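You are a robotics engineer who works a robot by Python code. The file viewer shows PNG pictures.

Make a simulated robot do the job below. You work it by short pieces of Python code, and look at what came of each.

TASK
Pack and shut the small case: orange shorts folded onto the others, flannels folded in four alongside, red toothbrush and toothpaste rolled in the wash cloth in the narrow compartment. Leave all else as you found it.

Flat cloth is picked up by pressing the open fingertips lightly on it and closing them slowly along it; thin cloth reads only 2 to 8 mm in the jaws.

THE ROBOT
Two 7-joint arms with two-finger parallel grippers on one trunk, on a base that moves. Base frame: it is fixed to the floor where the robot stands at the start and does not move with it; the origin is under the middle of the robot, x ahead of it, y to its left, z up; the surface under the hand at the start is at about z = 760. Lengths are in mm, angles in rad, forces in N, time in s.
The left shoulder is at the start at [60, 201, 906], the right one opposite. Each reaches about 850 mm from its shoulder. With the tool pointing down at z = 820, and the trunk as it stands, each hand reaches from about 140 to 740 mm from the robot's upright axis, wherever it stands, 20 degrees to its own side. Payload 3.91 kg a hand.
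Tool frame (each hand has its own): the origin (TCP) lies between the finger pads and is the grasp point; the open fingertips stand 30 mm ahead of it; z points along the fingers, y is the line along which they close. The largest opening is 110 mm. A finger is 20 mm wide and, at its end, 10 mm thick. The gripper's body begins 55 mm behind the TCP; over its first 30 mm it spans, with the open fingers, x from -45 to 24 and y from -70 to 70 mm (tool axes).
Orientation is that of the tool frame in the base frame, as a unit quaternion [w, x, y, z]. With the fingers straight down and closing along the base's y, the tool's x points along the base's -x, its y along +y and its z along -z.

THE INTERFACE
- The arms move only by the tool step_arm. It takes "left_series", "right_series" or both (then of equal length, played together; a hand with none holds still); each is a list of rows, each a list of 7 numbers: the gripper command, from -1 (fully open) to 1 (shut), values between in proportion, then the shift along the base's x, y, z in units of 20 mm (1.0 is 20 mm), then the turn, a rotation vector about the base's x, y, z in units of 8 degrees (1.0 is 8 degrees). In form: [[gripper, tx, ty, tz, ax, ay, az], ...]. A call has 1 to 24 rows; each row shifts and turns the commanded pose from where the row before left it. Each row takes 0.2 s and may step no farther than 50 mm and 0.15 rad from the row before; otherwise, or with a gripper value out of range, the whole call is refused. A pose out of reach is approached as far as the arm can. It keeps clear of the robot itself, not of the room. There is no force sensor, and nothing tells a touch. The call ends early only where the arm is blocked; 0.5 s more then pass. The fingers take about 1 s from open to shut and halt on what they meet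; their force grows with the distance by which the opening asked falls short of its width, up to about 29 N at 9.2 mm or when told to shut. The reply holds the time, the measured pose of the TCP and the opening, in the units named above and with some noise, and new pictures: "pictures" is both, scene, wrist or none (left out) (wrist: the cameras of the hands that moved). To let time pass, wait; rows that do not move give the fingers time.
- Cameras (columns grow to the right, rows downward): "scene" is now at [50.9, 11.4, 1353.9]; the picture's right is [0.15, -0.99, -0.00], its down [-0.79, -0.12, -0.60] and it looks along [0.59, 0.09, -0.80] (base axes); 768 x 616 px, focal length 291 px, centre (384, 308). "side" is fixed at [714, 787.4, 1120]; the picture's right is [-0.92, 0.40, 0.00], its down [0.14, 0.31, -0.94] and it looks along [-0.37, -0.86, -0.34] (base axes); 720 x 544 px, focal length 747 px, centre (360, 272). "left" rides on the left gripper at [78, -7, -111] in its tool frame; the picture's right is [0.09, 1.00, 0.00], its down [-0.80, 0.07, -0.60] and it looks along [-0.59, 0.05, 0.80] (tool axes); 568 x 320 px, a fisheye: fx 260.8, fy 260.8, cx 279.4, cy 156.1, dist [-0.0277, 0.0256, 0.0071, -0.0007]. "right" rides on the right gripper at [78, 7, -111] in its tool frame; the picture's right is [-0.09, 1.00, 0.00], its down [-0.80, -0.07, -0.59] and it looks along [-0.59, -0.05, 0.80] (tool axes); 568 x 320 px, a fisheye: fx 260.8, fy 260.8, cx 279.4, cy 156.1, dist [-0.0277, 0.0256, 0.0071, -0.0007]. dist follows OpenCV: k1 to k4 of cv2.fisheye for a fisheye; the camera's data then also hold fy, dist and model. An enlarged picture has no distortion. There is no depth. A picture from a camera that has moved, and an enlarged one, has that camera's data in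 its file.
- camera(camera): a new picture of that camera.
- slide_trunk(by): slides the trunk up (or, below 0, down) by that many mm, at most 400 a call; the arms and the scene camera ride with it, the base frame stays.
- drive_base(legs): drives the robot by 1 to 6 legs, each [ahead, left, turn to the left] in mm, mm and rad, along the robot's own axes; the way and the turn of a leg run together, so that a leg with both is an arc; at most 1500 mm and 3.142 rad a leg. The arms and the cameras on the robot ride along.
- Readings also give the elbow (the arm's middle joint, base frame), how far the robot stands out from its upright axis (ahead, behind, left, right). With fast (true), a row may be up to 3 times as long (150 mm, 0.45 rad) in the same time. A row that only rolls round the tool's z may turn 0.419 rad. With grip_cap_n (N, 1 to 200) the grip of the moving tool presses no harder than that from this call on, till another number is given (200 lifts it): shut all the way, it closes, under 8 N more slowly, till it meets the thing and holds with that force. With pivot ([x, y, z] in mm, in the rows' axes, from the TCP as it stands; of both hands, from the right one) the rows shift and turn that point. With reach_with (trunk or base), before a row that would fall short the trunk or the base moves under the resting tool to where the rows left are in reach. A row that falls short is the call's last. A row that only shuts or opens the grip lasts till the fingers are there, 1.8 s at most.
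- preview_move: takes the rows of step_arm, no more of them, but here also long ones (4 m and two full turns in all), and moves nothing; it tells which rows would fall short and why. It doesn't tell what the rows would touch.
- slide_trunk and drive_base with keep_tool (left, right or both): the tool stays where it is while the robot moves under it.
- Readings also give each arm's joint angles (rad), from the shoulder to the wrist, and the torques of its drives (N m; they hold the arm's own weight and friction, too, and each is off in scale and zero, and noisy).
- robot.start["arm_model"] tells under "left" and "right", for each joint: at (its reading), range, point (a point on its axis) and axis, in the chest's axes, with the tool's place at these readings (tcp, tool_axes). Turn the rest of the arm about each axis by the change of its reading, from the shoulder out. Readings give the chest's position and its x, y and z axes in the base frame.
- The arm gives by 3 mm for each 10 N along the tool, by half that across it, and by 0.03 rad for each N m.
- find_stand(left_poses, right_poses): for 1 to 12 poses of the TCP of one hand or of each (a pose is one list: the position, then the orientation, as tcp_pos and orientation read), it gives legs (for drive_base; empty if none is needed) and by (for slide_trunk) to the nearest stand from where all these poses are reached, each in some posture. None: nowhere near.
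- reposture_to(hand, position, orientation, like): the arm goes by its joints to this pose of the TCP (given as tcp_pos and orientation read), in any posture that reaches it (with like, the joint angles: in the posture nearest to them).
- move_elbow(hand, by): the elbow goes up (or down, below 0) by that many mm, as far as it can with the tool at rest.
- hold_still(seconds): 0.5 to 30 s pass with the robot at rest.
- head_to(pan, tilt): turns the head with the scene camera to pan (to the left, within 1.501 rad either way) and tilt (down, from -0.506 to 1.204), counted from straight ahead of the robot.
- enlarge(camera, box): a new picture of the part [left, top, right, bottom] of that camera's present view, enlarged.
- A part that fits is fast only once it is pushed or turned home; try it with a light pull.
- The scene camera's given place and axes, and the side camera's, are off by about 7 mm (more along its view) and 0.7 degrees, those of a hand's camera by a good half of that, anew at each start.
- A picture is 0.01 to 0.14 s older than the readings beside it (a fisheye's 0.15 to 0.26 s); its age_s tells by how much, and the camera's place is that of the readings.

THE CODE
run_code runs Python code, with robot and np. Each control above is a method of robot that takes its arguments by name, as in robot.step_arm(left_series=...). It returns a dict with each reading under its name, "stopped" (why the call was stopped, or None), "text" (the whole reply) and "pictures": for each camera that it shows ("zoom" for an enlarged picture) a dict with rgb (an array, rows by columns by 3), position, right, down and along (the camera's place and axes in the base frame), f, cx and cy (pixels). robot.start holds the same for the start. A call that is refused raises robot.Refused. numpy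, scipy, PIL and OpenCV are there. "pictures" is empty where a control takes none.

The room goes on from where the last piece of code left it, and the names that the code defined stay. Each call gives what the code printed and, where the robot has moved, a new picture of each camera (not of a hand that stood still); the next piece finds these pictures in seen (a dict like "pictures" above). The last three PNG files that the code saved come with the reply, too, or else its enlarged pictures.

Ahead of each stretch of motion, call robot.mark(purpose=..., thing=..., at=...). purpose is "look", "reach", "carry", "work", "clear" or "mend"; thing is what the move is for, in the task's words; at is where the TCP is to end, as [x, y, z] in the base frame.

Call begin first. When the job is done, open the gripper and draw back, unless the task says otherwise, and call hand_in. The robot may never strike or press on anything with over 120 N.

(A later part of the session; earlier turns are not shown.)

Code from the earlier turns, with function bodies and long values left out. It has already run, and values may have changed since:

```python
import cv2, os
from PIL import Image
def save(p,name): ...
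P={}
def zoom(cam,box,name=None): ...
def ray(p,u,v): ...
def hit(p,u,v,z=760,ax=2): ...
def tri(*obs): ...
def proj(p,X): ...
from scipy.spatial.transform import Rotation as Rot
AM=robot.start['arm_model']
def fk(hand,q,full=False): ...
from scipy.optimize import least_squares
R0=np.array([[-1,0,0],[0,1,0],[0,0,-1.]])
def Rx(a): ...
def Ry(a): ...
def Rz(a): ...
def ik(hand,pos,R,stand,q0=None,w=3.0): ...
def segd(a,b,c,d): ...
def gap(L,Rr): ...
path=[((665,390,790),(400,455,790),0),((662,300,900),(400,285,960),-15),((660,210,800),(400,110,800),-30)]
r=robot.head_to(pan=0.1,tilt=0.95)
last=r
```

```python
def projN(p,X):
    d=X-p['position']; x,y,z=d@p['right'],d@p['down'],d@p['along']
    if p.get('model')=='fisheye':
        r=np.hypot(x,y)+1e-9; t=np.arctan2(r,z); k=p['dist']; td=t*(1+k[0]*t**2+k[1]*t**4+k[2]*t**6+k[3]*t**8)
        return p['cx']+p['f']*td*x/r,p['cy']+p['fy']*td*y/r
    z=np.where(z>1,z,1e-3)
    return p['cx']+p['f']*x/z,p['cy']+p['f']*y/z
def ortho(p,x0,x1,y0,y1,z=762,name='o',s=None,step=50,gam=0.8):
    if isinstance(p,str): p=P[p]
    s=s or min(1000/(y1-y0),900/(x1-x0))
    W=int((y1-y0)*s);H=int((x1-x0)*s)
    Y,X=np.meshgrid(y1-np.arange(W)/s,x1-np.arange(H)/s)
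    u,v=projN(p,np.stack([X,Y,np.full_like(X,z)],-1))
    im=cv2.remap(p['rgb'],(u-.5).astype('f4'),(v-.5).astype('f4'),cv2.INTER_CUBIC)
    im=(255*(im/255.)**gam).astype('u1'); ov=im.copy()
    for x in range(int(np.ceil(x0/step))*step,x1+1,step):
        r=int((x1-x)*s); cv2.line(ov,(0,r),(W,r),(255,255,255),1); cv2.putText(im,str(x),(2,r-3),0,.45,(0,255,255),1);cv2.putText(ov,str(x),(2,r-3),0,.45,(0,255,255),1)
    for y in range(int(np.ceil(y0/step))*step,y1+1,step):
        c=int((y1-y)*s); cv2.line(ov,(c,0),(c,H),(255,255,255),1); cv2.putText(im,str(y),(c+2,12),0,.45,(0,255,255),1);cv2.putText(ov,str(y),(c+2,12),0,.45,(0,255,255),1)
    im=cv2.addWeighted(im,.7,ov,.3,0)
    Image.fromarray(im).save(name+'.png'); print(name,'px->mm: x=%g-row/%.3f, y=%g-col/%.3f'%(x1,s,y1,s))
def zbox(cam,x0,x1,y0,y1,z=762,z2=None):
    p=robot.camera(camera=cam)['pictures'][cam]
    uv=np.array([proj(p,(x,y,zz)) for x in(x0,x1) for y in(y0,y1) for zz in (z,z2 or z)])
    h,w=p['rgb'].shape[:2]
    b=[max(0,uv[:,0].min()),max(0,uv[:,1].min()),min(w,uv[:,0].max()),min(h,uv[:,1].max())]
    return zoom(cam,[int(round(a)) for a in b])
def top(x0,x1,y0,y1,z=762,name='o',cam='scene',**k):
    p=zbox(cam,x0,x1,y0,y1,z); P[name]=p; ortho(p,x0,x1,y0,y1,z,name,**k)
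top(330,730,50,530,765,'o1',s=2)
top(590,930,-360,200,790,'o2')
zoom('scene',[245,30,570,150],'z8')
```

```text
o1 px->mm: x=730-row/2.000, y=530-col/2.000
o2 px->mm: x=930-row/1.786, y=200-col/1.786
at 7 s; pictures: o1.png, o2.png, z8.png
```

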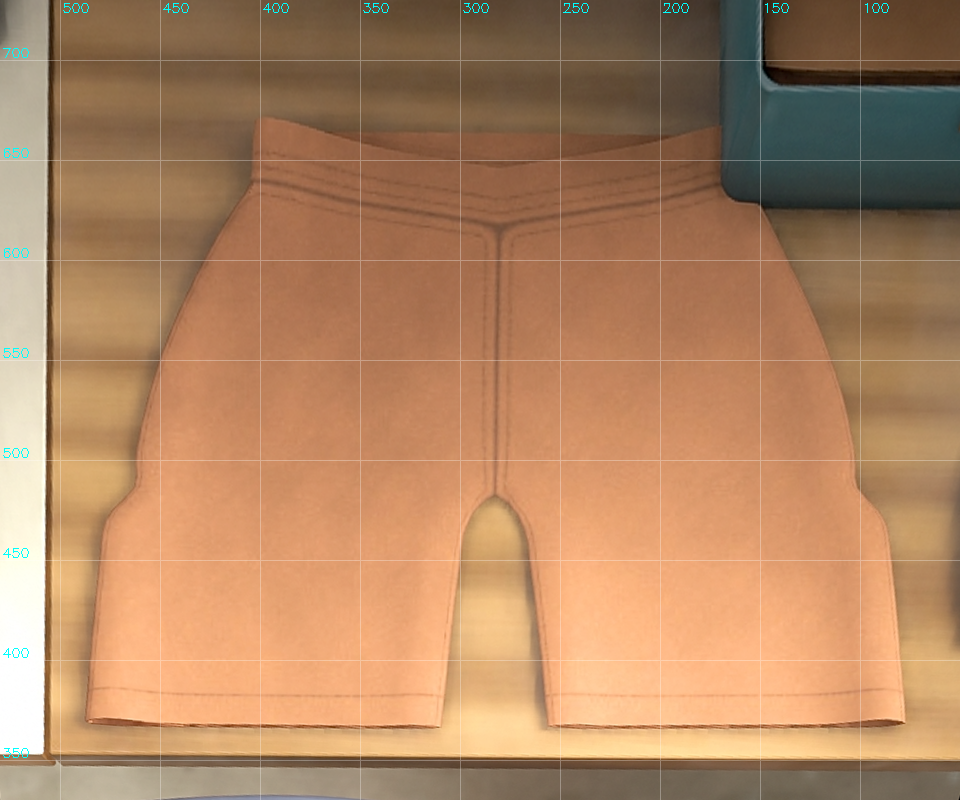

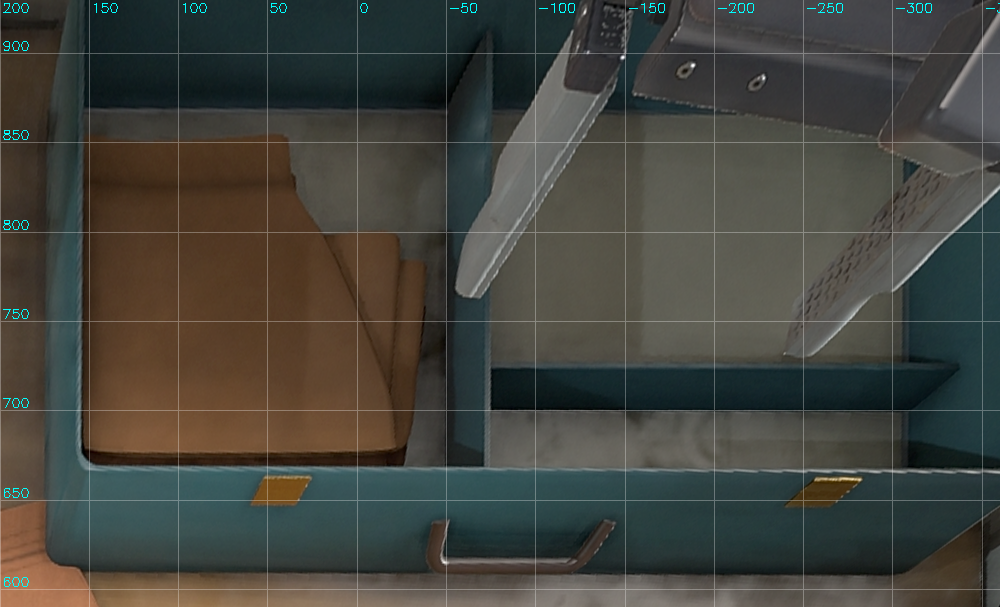

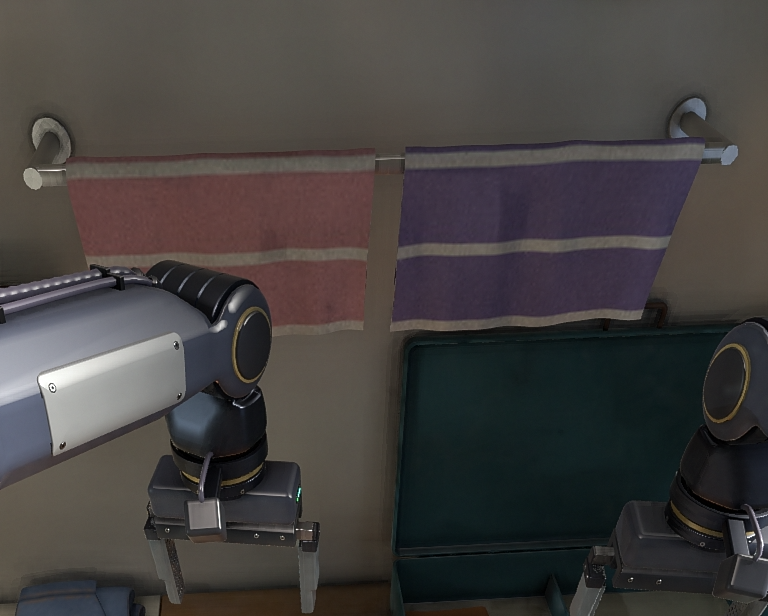

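```python
for n,a,b in [('post L tip',(41,208),(33,179)),('post R tip',(702,235),(730,155)),('rose L',(92,193),(51,141)),('rose R',(692,216),(689,120)),('pink top R',(335,207),(375,148)),('pur top L',(361,208),(406,147)),('pur top R',(671,218),(704,139)),('pink top L',(69,198),(67,157)),('pink low R',(325,361),(363,330)),('pur low L',(354,366),(391,331)),('pur low R',(650,387),(642,319)),('lid TL',(408,395),(408,339)),('handle R top',(727,390),(664,303))]:
    print(n,tri(('z1',*a),('z8',*b)))
def q2R(q): return Rot.from_quat([q[1],q[2],q[3],q[0]]).as_matrix()
def R2q(R):
    q=Rot.from_matrix(R).as_quat(); return [float(q[3]),float(q[0]),float(q[1]),float(q[2])]
C={}
def sync(r,hands=('left','right')):
    for h in hands:
        g=C[h][2] if h in C else 110
        C[h]=[np.array(r[h+'_tcp_pos'],float),q2R(r[h+'_orientation']),g]
sync(last)
def gcmd(o): return float(np.clip(1-2*o/110.,-1,1))
from scipy.interpolate import PchipInterpolator
def plan(h,wps,ns):
    # wps: list of (pos,R,opening), None keeps the value; ns rows per segment
    p,R,g=C[h]; Ps=[p];Rs=[R];Gs=[g]
    for w in wps:
        w=list(w)+[None]*(3-len(w))
        Ps.append(np.array(w[0],float) if w[0] is not None else Ps[-1]); Rs.append(w[1] if w[1] is not None else Rs[-1]); Gs.append(w[2] if w[2] is not None else Gs[-1])
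    T=np.r_[0,np.cumsum(ns)]; f=PchipInterpolator(T,np.array(Ps),axis=0); out=[]
    for i,n in enumerate(ns):
        rv=Rot.from_matrix(Rs[i+1]@Rs[i].T).as_rotvec()
        for k in range(1,n+1):
            out.append((f(T[i]+k),Rot.from_rotvec(rv*k/n).as_matrix()@Rs[i],Gs[i]+(Gs[i+1]-Gs[i])*k/n))
    return out
def torows(h,poses):
    p,R,g=C[h]; rows=[]
    for pp,RR,gg in poses:
        rows.append([gcmd(gg)]+list((pp-p)/20)+list(np.degrees(Rot.from_matrix(RR@R.T).as_rotvec())/8)); p,R=pp,RR
    return [[float(a) for a in r] for r in rows]
def show(r,hands=('left','right')):
    for h in hands:
        e=np.array(r[h+'_tcp_pos'])-C[h][0]; er=np.degrees(Rot.from_matrix(q2R(r[h+'_orientation'])@C[h][1].T).as_rotvec())
        print(h,'at',r[h+'_tcp_pos'],'err',e,'rot',er,'open',r[h+'_opening'],'\n   q',r[h+'_joint angles'],'tau',r[h+'_joint torques'],'el',r[h+'_elbow'])
    print('t',r['t'],'stopped',r['stopped'],'base',r['robot x, y, heading'],'chest z',r['chest position'][2])
def go(ns,left=None,right=None,pre=False,quiet=False,**kw):
    global last
    W={h:w for h,w in(('left',left),('right',right)) if w is not None}
    PL={h:plan(h,w,ns) for h,w in W.items()}; RW={h:torows(h,PL[h]) for h in W}
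    for h in W:
        a=np.array(RW[h]); ms=np.linalg.norm(a[:,1:4],axis=1).max()*20; mr=np.radians(np.linalg.norm(a[:,4:],axis=1).max()*8)
        if pre: print(h,'max step %.1f mm %.3f rad'%(ms,mr))
        if not kw.get('fast'): assert ms<=50 and mr<=0.15,(h,ms,mr)
    N=sum(ns)
    if pre:
        k=int(np.ceil(N/24)); args={}
        for h in W:
            sub=[PL[h][i] for i in range(N) if (N-1-i)%k==0]; args[h+'_series']=torows(h,sub)
        print(robot.preview_move(**args)['text']); return
    for i in range(0,N,24):
        r=robot.step_arm(**{h+'_series':RW[h][i:i+24] for h in W},**kw)
        for h in W: C[h]=list(PL[h][min(i+24,N)-1])
        last=r
        if r['stopped']: print('STOPPED',r['text']); break
    if not quiet: show(r,list(W))
    return r
go([8,4],left=[((660,382,900),R0,50),((652,380,810),)],right=[((450,250,960),R0,50),((395,462,850),)],pre=True) if False else None
```

```text
post L tip (array([ 846.9,  492.6, 1295.6]), [1.8, 1.8])
post R tip (array([ 847.5,  -66.7, 1296.1]), [0.7, 0.7])
rose L (array([ 942.2,  492.9, 1296.4]), [3.1, 3.1])
rose R (array([ 939.1,  -68.1, 1297.3]), [0.3, 0.3])
pink top R (array([ 858.7,  223.4, 1305. ]), [0.6, 0.6])
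pur top L (array([ 852.9,  199.6, 1306.2]), [0.1, 0.1])
pur top R (array([ 854.2,  -43.7, 1306.2]), [0.4, 0.4])
pink top L (array([ 846.5,  463. , 1307.1]), [0.1, 0.1])
pink low R (array([ 845.5,  229. , 1173.5]), [0.8, 0.8])
pur low L (array([ 843.7,  202.7, 1172. ]), [0.3, 0.3])
pur low R (array([ 842.8,  -38.2, 1173.9]), [0.3, 0.3])
lid TL (array([ 930. ,  169.7, 1121.7]), [1.3, 1.3])
handle R top (array([ 946.1, -111. , 1143. ]), [0.4, 0.4])
at 7 s; pictures: none, as the robot has not moved
```

```python
zoom('side',[110,360,230,460],'z9')
zoom('scene',[390,280,460,336],'z10')
zoom('right',[300,20,440,130],'z11')
```

```text
at 7 s; pictures: z9.png, z10.png, z11.png
```

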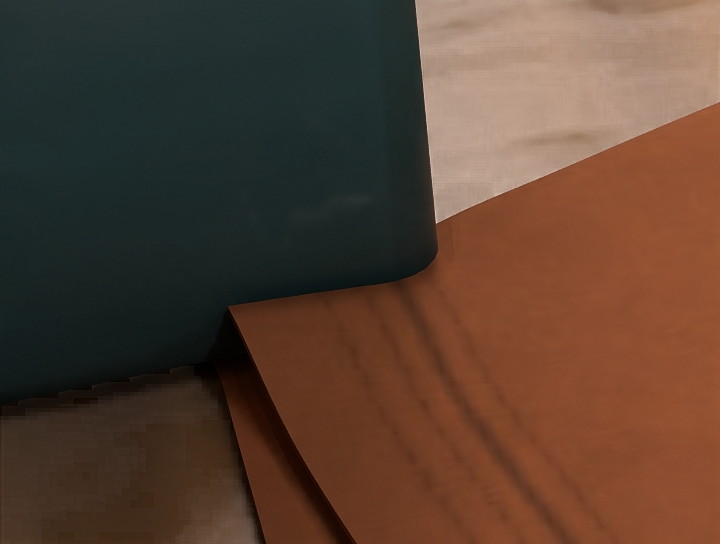

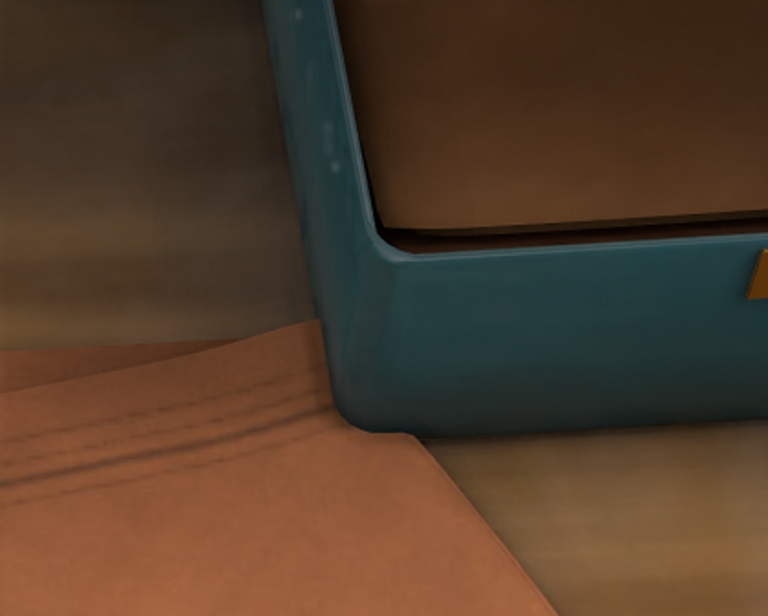

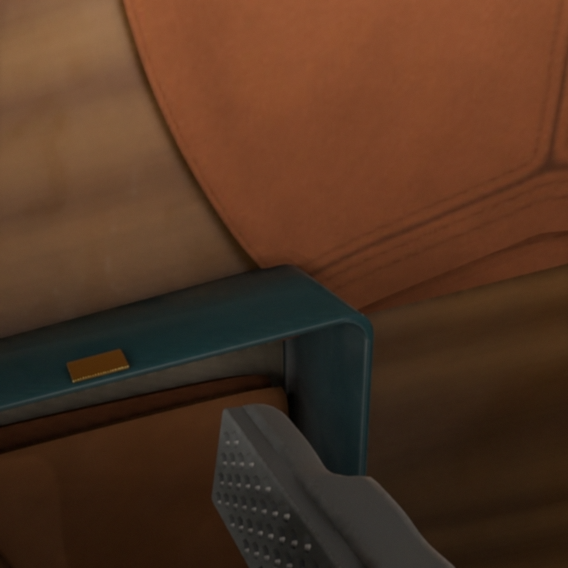

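```python
go([6,6,4],left=[((640,375,980),R0,70),((645,385,880),R0,45),((645,385,806),R0,40)],right=[((470,220,1000),R0,70),((400,445,880),R0,45),((397,466,806),R0,40)],pre=True)
go([6,6,4],left=[((640,375,980),Rz(-5)@R0,70),((645,385,880),R0,45),((645,385,790),R0,40)],right=[((470,220,1000),Rz(-5)@R0,70),((400,445,880),R0,45),((397,500,800),R0,40)],pre=True)
```

```text
left max step 19.1 mm 0.030 rad
right max step 53.2 mm 0.030 rad
Traceback (most recent call last):
  File "code14", line 2, in <module>
    go([6,6,4],left=[((640,375,980),R0,70),((645,385,880),R0,45),((645,385,806),R0,40)],right=[((470,220,1000),R0,70),((400,445,880),R0,45),((397,466,806),R0,40)],pre=True)
    ~~^^^^^^^^^^^^^^^^^^^^^^^^^^^^^^^^^^^^^^^^^^^^^^^^^^^^^^^^^^^^^^^^^^^^^^^^^^^^^^^^^^^^^^^^^^^^^^^^^^^^^^^^^^^^^^^^^^^^^^^^^^^^^^^^^^^^^^^^^^^^^^^^^^^^^^^^^^^^^^^^^^^^^^
  File "code12", line 44, in go
    if not kw.get('fast'): assert ms<=50 and mr<=0.15,(h,ms,mr)
                                  ^^^^^^^^^^^^^^^^^^^
AssertionError: ('right', np.float64(53.17471617570316), np.float64(0.030042589630177714))
at 7 s; pictures: none, as the robot has not moved
```

```python
go([8,8,4],left=[((640,375,980),R0,70),((645,385,880),R0,45),((645,385,815),R0,40)],right=[((470,220,1000),R0,70),((400,445,880),R0,45),((397,466,815),R0,40)],pre=True)
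go([8,8,4],left=[((640,375,980),Rz(-5)@R0,70),((645,385,880),R0,45),((645,415,800),R0,40)],right=[((470,220,1000),Rz(-5)@R0,70),((400,445,880),R0,45),((397,500,800),R0,40)],pre=True)
```

```text
left max step 17.3 mm 0.022 rad
right max step 39.2 mm 0.023 rad
every row is in reach
left max step 24.2 mm 0.011 rad
right max step 36.5 mm 0.012 rad
every row is in reach
at 7 s; pictures: scene, side
```

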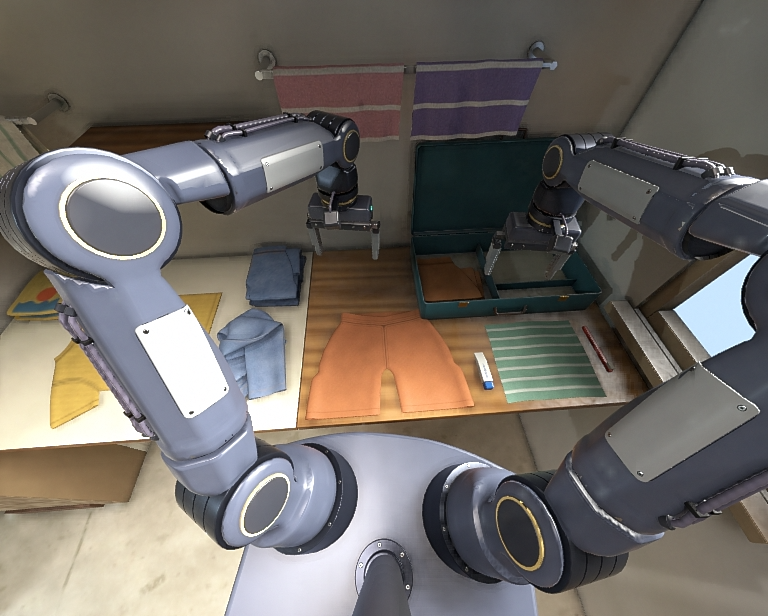

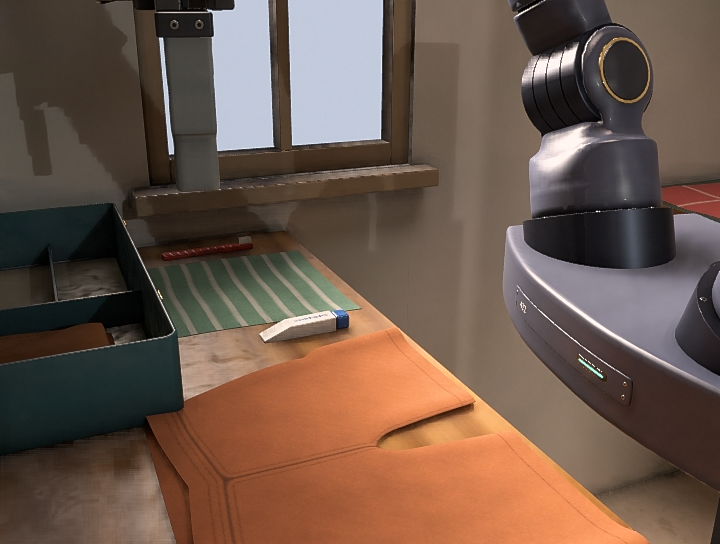

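```python
robot.mark(purpose='reach',thing='orange shorts',at=[645,382,792])
r=go([8,8,4],left=[((640,375,980),Rz(-4)@R0,70),((645,382,880),R0,42),((645,382,815),R0,40)],right=[((470,220,1000),Rz(-4)@R0,70),((400,445,880),R0,42),((397,463,815),R0,40)])
zoom('left',[190,0,390,200],'zl'); zoom('right',[190,0,390,200],'zr')
```

```text
left at [645.0, 383.3, 816.2] err [0.  1.3 1.2] rot [-0.1 -0.2  0. ] open 39.9 
   q [-0.168, 0.864, -0.127, 1.634, -0.389, 0.71, 0.565] tau [-5.42, -14.63, 1.18, -3.97, 0.06, 0.01, -0.02] el [469.5, 492.4, 1254.3]
right at [397.0, 462.2, 816.1] err [ 0.  -0.8  1.1] rot [ 0.1 -0.1  0.1] open 40.9 
   q [-1.049, 1.129, 0.068, 1.677, -0.361, 0.679, 1.229] tau [-2.59, -15.37, 1.36, -3.47, 0.09, 0.01, -0.01] el [325.2, 279.5, 1263.5]
t 12.9 stopped None base [116.9, 317.2, -0.179] chest z 1036.2
at 13 s; pictures: scene, right, left, side, zl.png, zr.png
```

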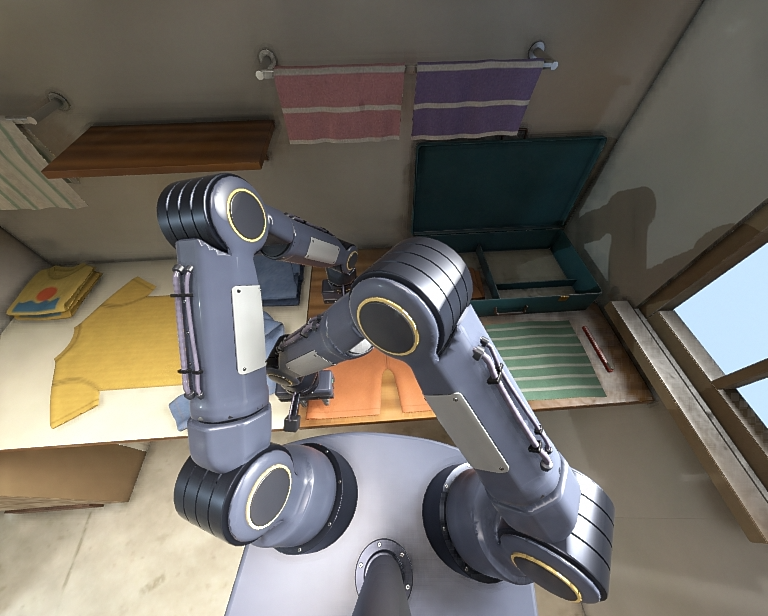

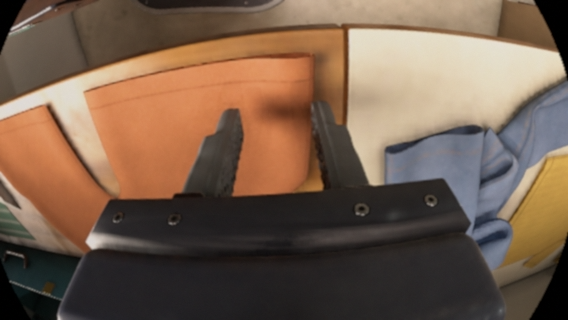

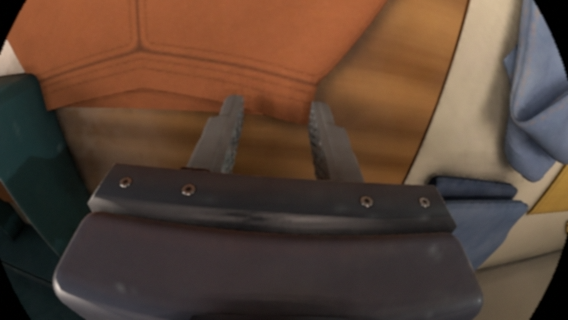

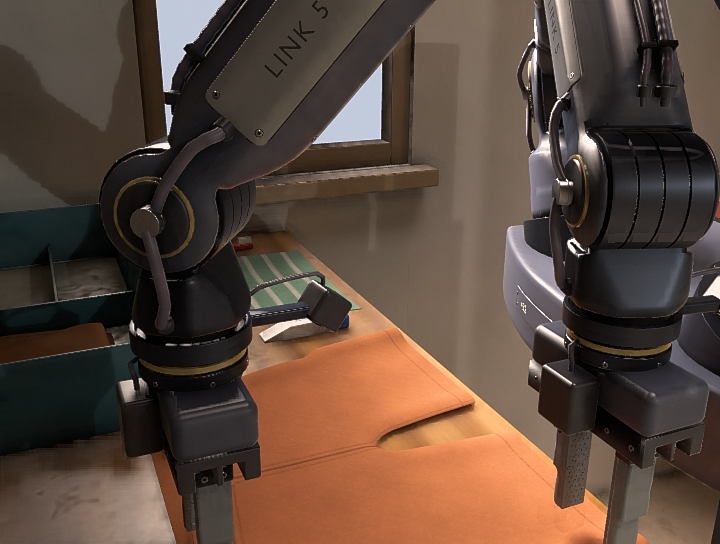

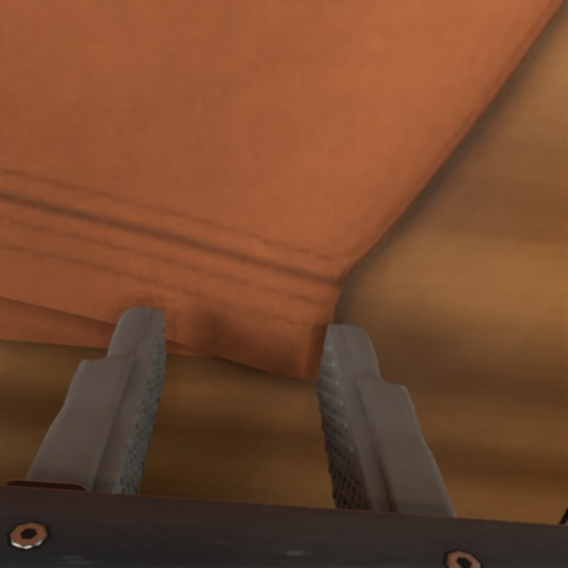

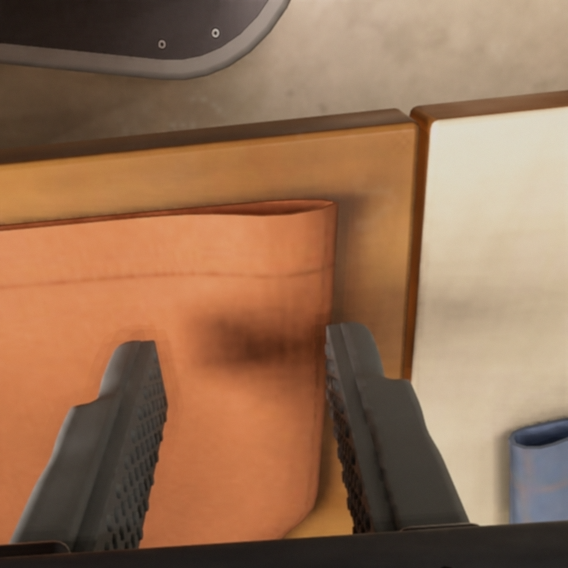

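```python
def tool(h,v,r=None):
    r=r or last; return np.array(r[h+'_tcp_pos'])+q2R(r[h+'_orientation'])@np.array(v,float)
for h,k in(('left','zl'),('right','zr')):
    o=last[h+'_opening']/2
    print(h,[proj(k,tool(h,(10,s*o,30))) for s in(-1,1)],P[k]['f'])
print('left edge',hit('zl',340,283,768),hit('zl',318,378,768),hit('zl',550,15,766))
print('right edge',hit('zr',336,204,766),hit('zr',326,340,766),hit('zr',316,500,766),'table corner',hit('zr',415,124,760))
o=last['right_opening']/2
print('side', [proj(seen['side'],tool('right',(x,-o,30))) for x in(-10,10)])
```

```text
left [array([166.9, 335.6]), array([322.4, 348.2])] 604.6
right [array([163.1, 349.5]), array([323.4, 336.3])] 604.6
left edge [624.3 408.  768. ] [653.9 406.6 768. ] [562.1 442.9 766. ]
right edge [360.7 488.3 766. ] [398.1 485.3 766. ] [459.3 481.  766. ] table corner [345.3 508.2 760. ]
side [array([565.5, 503.6]), array([588.3, 496.6])]
at 13 s; pictures: none, as the robot has not moved
```

```python
def fz(h,r,r0):
    q=np.array(r[h+'_joint angles']); a,b,pts,ax=fk(h,q,True)
    J=np.cross(ax,a-pts)/1000; d=np.array(r[h+'_joint torques'])-np.array(r0[h+'_joint torques'])
    return np.linalg.lstsq(J,d,rcond=None)[0]
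r0=last
r=go([4,1],left=[((641,382,792),),(None,)],right=[((397,463,792),),(None,)])
print(fz('left',r,r0),fz('right',r,r0))
zoom('left',[190,0,390,200],'zl'); zoom('right',[190,0,390,200],'zr')
```

```text
left at [640.6, 383.7, 794.2] err [-0.4  1.7  2.2] rot [-0.1 -0.2  0. ] open 39.9 
   q [-0.162, 0.908, -0.14, 1.646, -0.398, 0.653, 0.576] tau [-5.0, -14.07, 1.04, -3.35, 0.08, -0.09, -0.05] el [474.9, 487.0, 1247.6]
right at [397.6, 464.0, 793.3] err [0.6 1.  1.3] rot [ 0.1 -0.1  0.1] open 40.9 
   q [-1.049, 1.182, 0.054, 1.67, -0.368, 0.632, 1.234] tau [-2.59, -14.34, 1.25, -3.21, 0.0, -0.16, 0.01] el [331.5, 290.5, 1250.7]
t 14.1 stopped None base [116.9, 317.2, -0.179] chest z 1036.2
[-0.6  0.2 -1.3] [ 0.1  0.6 -2.7]
at 14 s; pictures: scene, right, left, side, zl.png, zr.png
```

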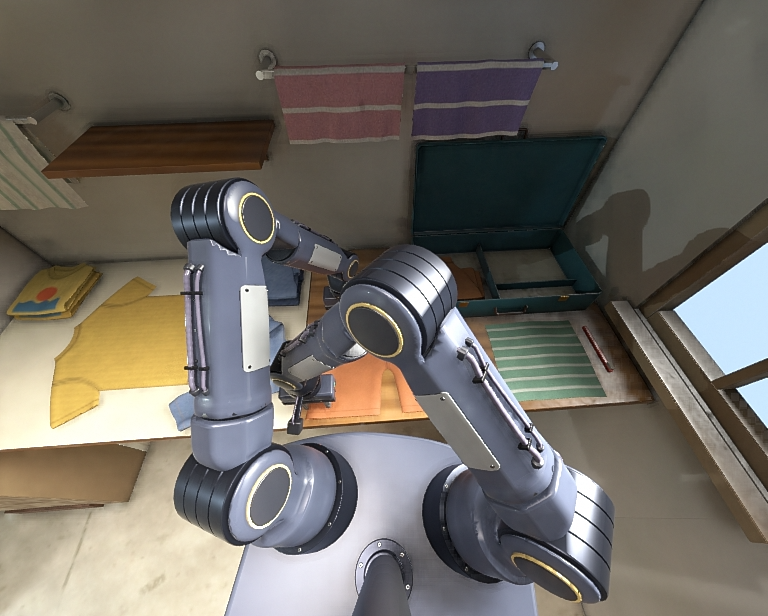

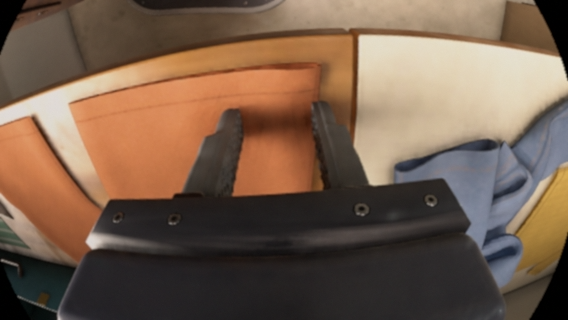

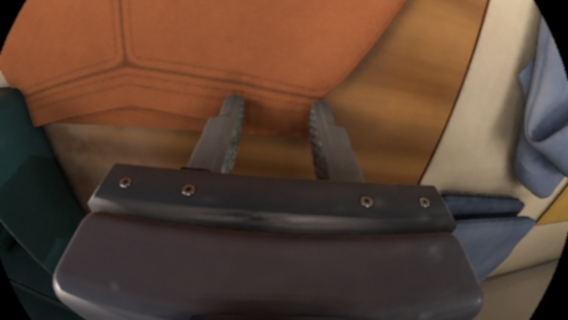

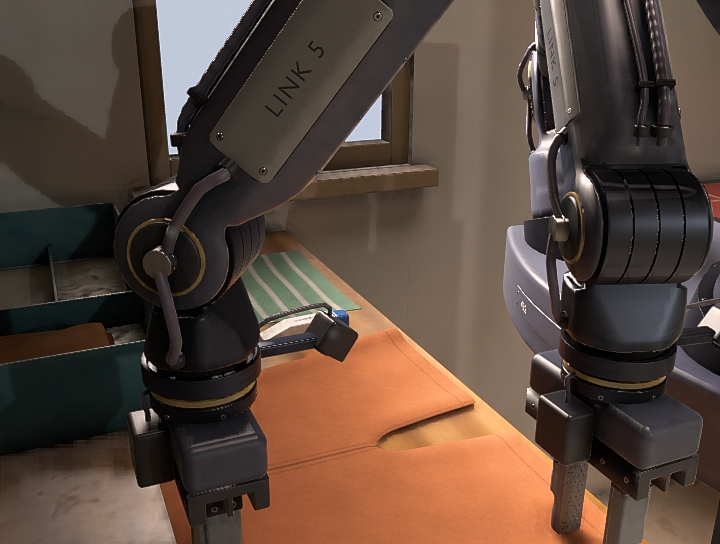

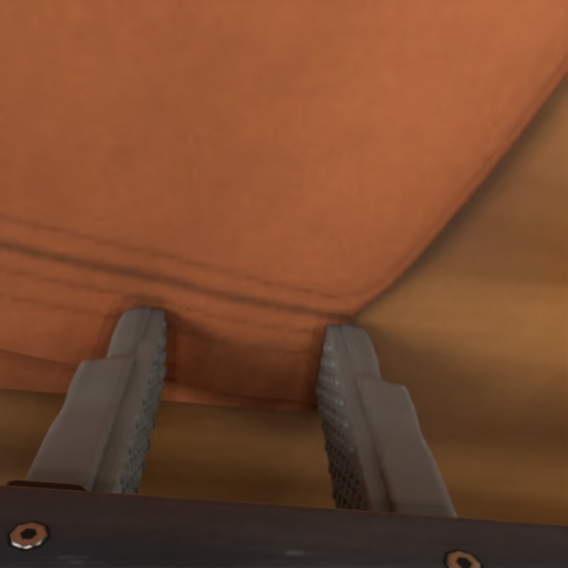

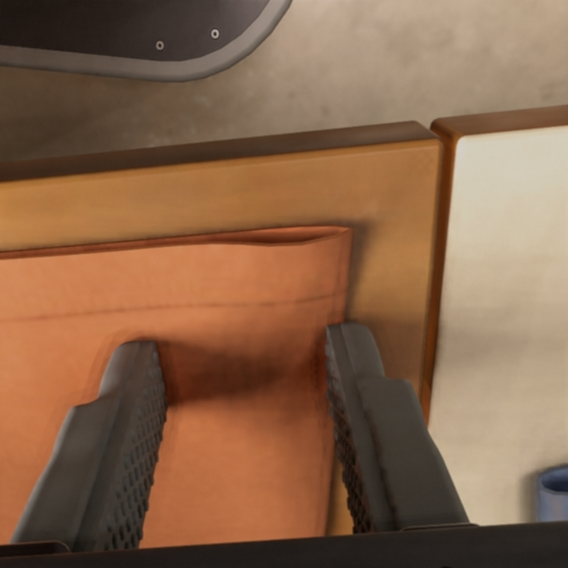

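```python
r=go([1,9,3],left=[((641,382,789.5),),(None,None,0),(None,)],right=[((397,463,790),),(None,None,0),(None,)])
print(fz('left',r,r0),fz('right',r,r0))
zoom('left',[190,0,390,200],'zl'); zoom('right',[190,0,390,200],'zr')
```

```text
left at [641.5, 380.5, 792.7] err [ 0.5 -1.5  3.2] rot [-0.2 -0.3  0.1] open 6.9 
   q [-0.166, 0.911, -0.14, 1.642, -0.394, 0.651, 0.579] tau [-2.35, -12.14, -1.49, -2.9, -0.59, 0.24, -0.06] el [478.3, 489.2, 1245.5]
right at [396.8, 462.5, 792.2] err [-0.2 -0.5  2.2] rot [0.  0.1 0. ] open 7.4 
   q [-1.045, 1.183, 0.056, 1.667, -0.367, 0.635, 1.23] tau [-2.66, -12.44, 1.4, -2.76, 0.13, -0.28, 0.02] el [334.7, 283.9, 1247.3]
t 23.4 stopped None base [116.9, 317.2, -0.179] chest z 1036.4
[ 0.6  4.6 -7.6] [-0.5  1.7 -7.3]
at 23 s; pictures: scene, right, left, side, zl.png, zr.png
```

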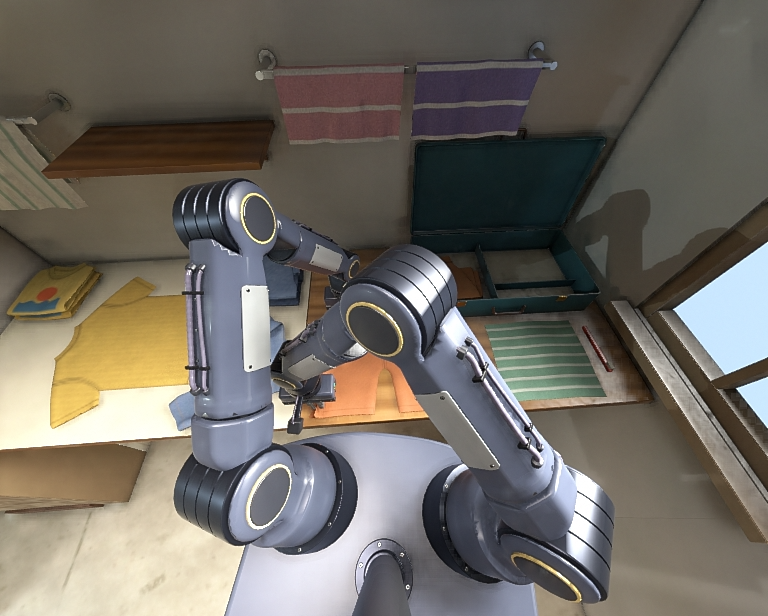

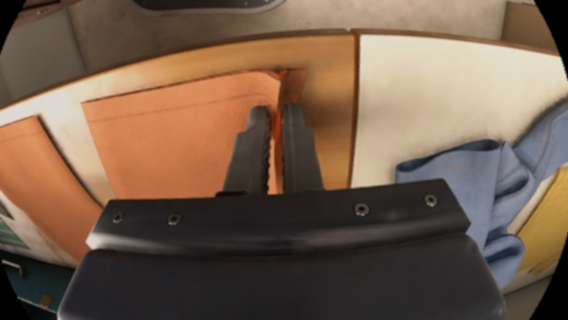

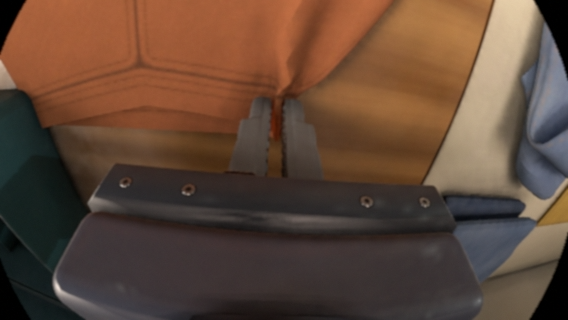

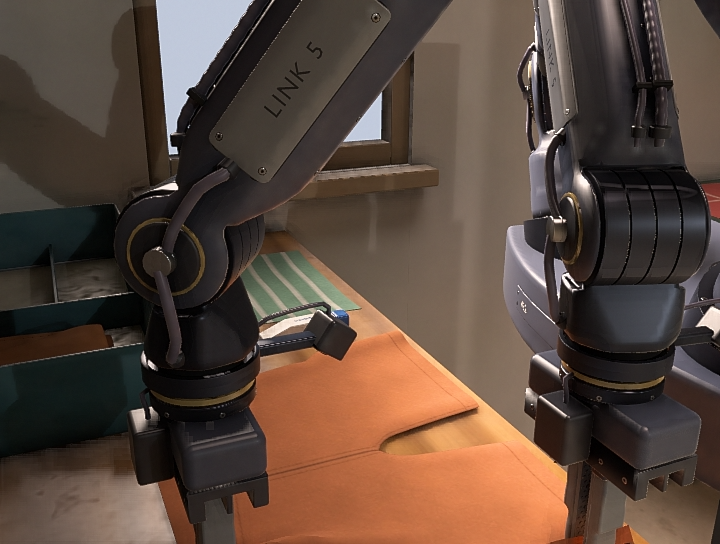

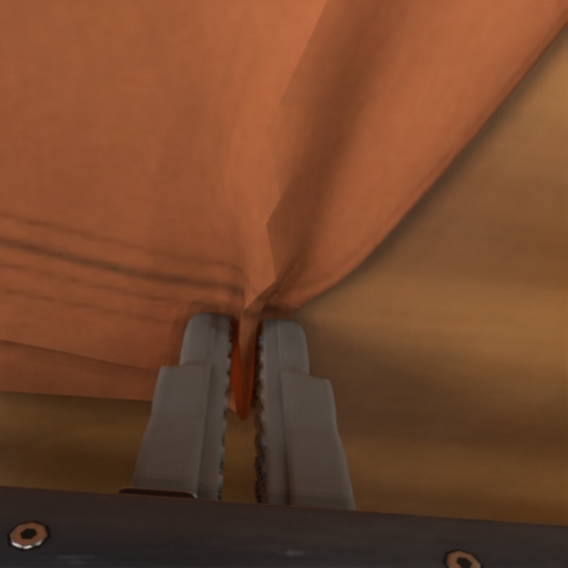

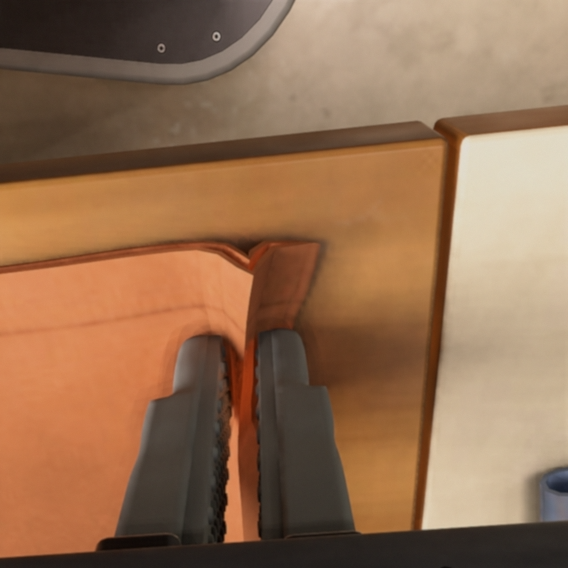

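```python
zoom('left',[0,40,130,170],'za'); zoom('side',[0,190,200,460],'zb')
top(590,930,-360,200,790,'o3')
```

```text
o3 px->mm: x=930-row/1.786, y=200-col/1.786
at 23 s; pictures: za.png, zb.png, o3.png
```

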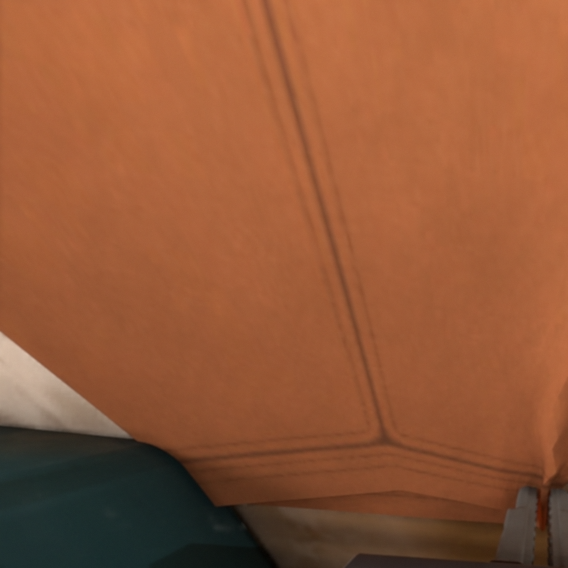

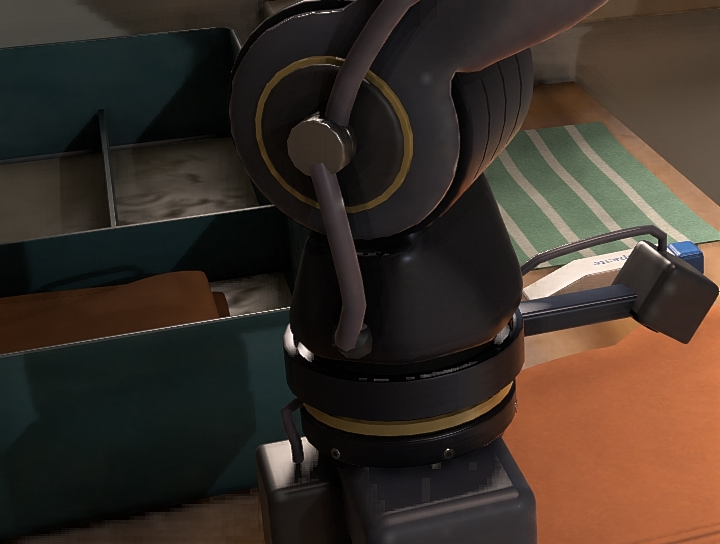

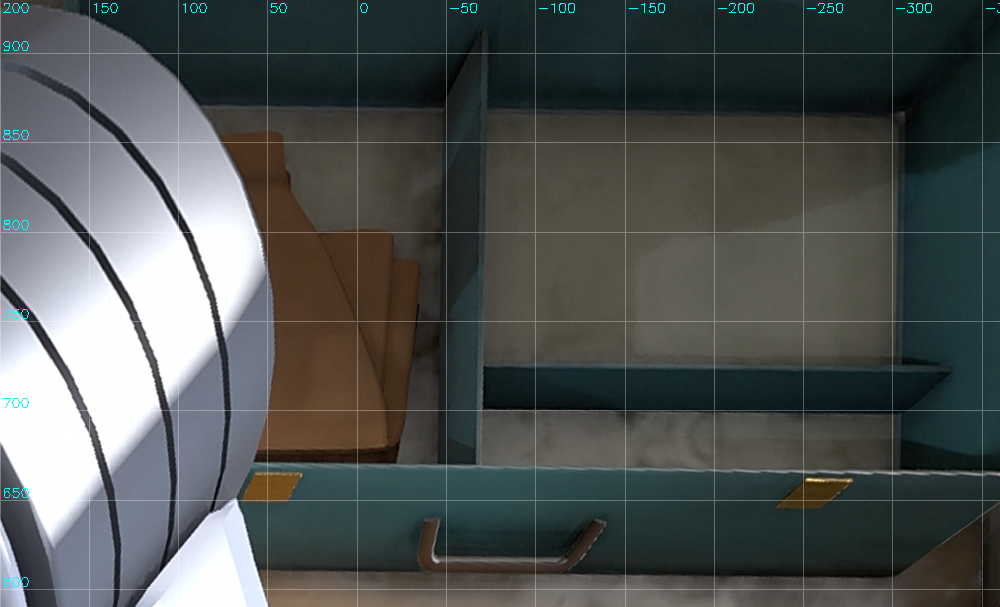

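```python
CORR={'left':np.zeros(3),'right':np.zeros(3)}
# translation of each hand camera (tool axes) that makes its fingertips fall where they are seen
for h,k,obs,o in(('left','zl',None,0),):
    pass
CORR['left']=np.array([-6.0,-0.5,-3.0]); CORR['right']=np.array([-2.5,0.5,-1.2])
def fix(p,h,r=None):
    r=r or last; p=dict(p); p['position']=p['position']+q2R(r[h+'_orientation'])@CORR[h]; return p
pl=fix(P['zl'],'left'); print([proj(pl,tool('left',(10,s*4.5,30))) for s in(-1,1)])
pr=fix(P['zr'],'right'); print([proj(pr,tool('right',(10,s*4.7,30))) for s in(-1,1)])
pa=fix(P['za'],'left')
print('seam',hit(pa,384,440,765),hit(pa,265,0,765),'case wall',hit(pa,183,463,767),hit(pa,216,505,769),hit(pa,270,560,760),'front',hit(pa,135,440,765),hit(pa,10,428,760))
print('side crotch',hit(seen['side'],381,449,764),'was',hit('side0',377,444,764),'hem R',hit(seen['side'],396,332,764),'was',hit('side0',396,327,764), 'inner',hit(seen['side'],478,407,764),hit('side0',475,402,764))
pr=fix(seen['right'],'right'); print('left inner hem',hit(pr,82,103,764),'right inner',hit(pr,37,115,764))
```

```text
[array([241.9, 316.6]), array([276.8, 319.5])]
[array([219.2, 327.5]), array([255.8, 324.4])]
seam [611.1 289.3 765. ] [497.3 290.1 765. ] case wall [633.3 174.4 767. ] [658.4 177.7 769. ] [710.6 174.  760. ] front [623.3 155.1 765. ] [624.7  84.7 760. ]
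side crotch [483.6 298.  764. ] was [483.5 289.8 764. ] hem R [368.7  90.7 764. ] was [362.7  78.3 764. ] inner [371.7 271.1 764. ] [369.4 262.  764. ]
left inner hem [365.5 323.7 764. ] right inner [365.  262.7 764. ]
at 23 s; pictures: none, as the robot has not moved
```

```python
def tipw(tip,R,g=None): return (np.array(tip,float)-30*R[:,2],R,g)
N=22; WL=[];WR=[]
for i in range(1,N+1):
    s=i/N; th=np.pi*(s*0.6+0.4*(0.5-0.5*np.cos(np.pi*s)))
    u=th/np.pi
    a=(382-290)*(1-u)+76*u
    WL.append(tipw((641,290+a*np.cos(th),760+16*u+72*np.sin(th)),R0))
    a=(463-292)*(1-u)+156*u
    R=Rx(30*np.clip((u-.2)/.7,0,1))@R0
    WR.append(tipw((397,292+a*np.cos(th),760+20*u+130*np.sin(th)),R))
go([1]*N,left=WL,right=WR,pre=True)
robot.mark(purpose='work',thing='orange shorts',at=list(WR[-1][0]))
r=go([1]*N,left=WL,right=WR)
```

```text
left max step 15.1 mm 0.000 rad
right max step 30.0 mm 0.042 rad
every row is in reach
left at [640.2, 214.9, 807.4] err [-0.8  0.9  1.4] rot [ 0.  -0.2  0.2] open 5.8 
   q [-0.424, 1.122, -0.072, 1.323, -0.349, 0.86, 0.82] tau [-4.57, -17.05, 0.25, -5.12, -0.31, -0.15, -0.06] el [471.5, 388.9, 1216.4]
right at [396.4, 119.7, 806.1] err [-0.6 -1.3  0.1] rot [ 0.  -0.   0.1] open 5.9 
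   q [0.438, 0.658, 0.253, 2.279, -0.037, 0.342, -0.354] tau [-3.63, -10.84, 2.23, 0.36, 0.27, 0.52, 0.04] el [294.6, -94.7, 1256.8]
t 29.0 stopped None base [116.9, 317.2, -0.179] chest z 1034.1
at 29 s; pictures: scene, right, left, side
```

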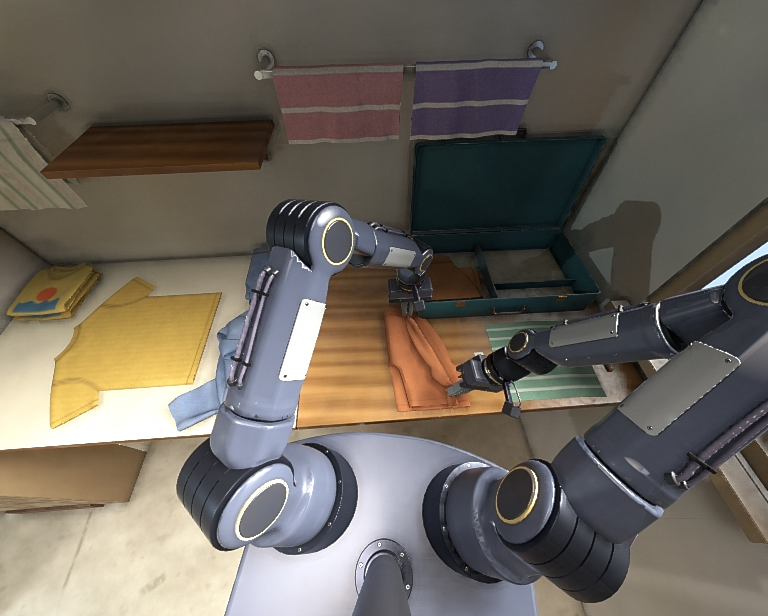

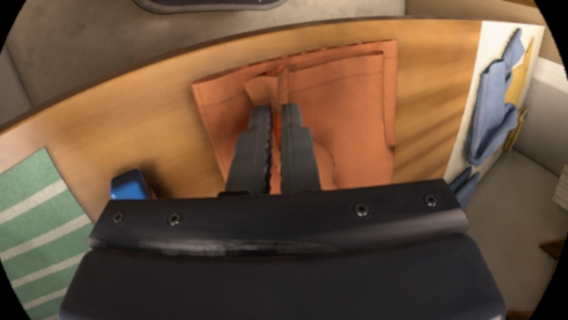

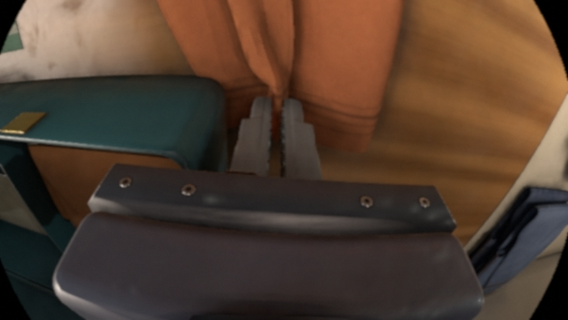

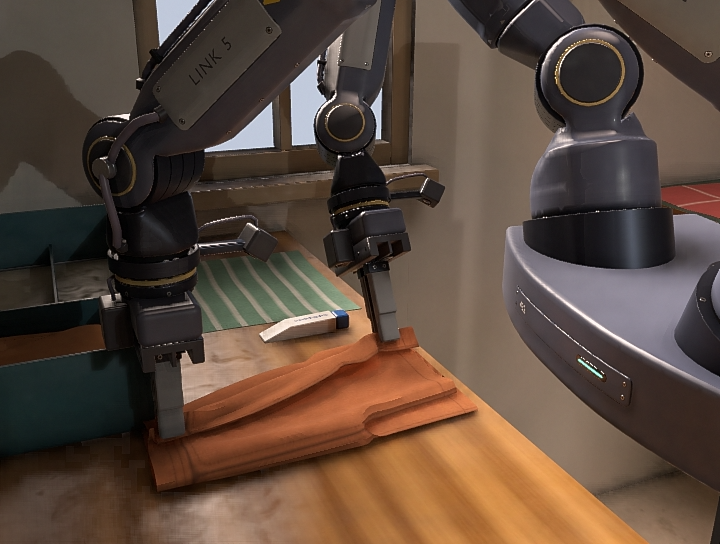

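```python
zoom('side',[130,310,490,510],'za'); top(330,700,40,340,770,'o1',s=2.4); zoom('left',[190,0,400,190],'zl')
```

```text
o1 px->mm: x=700-row/2.400, y=340-col/2.400
at 29 s; pictures: za.png, o1.png, zl.png
```

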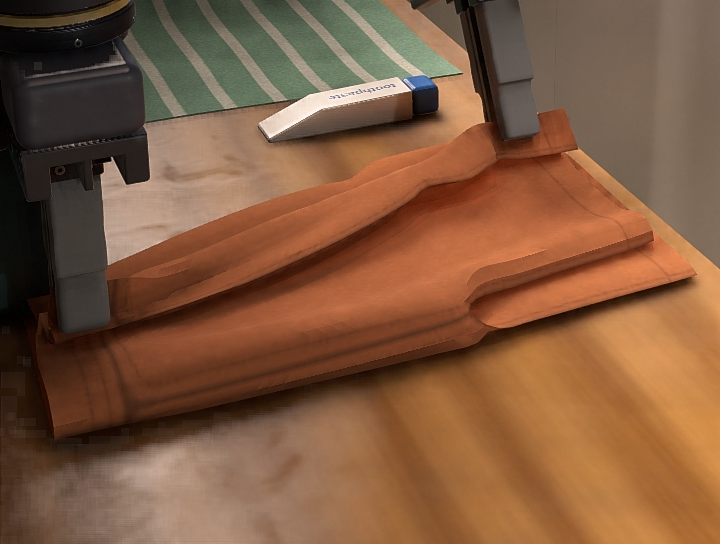

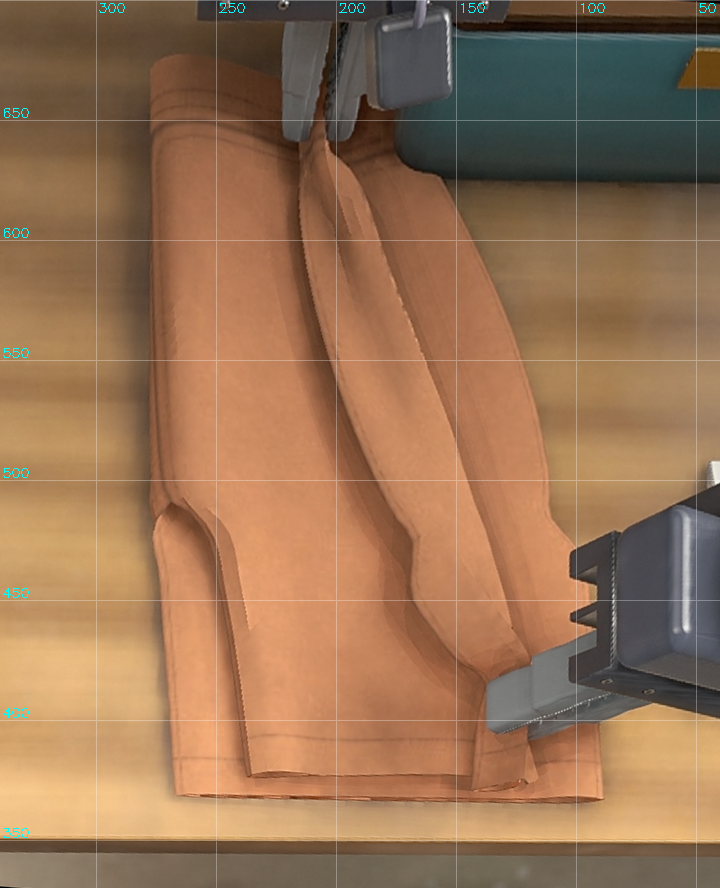

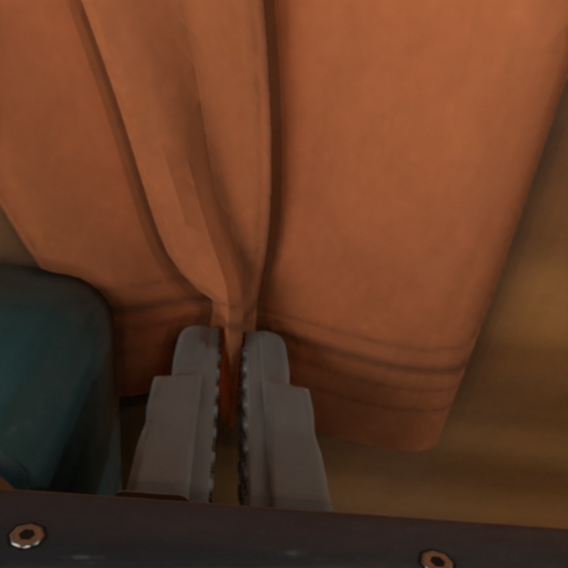

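```python
robot.mark(purpose='clear',thing='orange shorts',at=[397,95,815])
R=C['right'][1]
r=go([3,3],left=[((641,213,806),None,28),((641,210,812),None,28)],right=[tipw((397,128,783),R,28),tipw((397,105,786),R,30)])
zoom('side',[130,310,490,510],'za'); top(330,700,40,340,770,'o1',s=2.4)
```

```text
left at [640.1, 210.8, 812.9] err [-0.9  0.8  0.9] rot [0.1 0.  0.2] open 28.3 
   q [-0.431, 1.121, -0.068, 1.307, -0.344, 0.883, 0.82] tau [-6.17, -17.18, 1.86, -5.57, 0.23, -0.45, -0.02] el [472.0, 388.2, 1219.6]
right at [397.5, 88.0, 812.3] err [ 0.5 -2.   0.3] rot [0.3 0.1 0. ] open 29.9 
   q [0.539, 0.613, 0.269, 2.239, -0.044, 0.445, -0.428] tau [-3.45, -10.57, 2.42, -0.77, 0.25, 0.28, -0.03] el [274.5, -108.3, 1260.1]
t 31.2 stopped None base [116.9, 317.2, -0.179] chest z 1034.1
o1 px->mm: x=700-row/2.400, y=340-col/2.400
at 31 s; pictures: scene, right, left, side, za.png, o1.png
```

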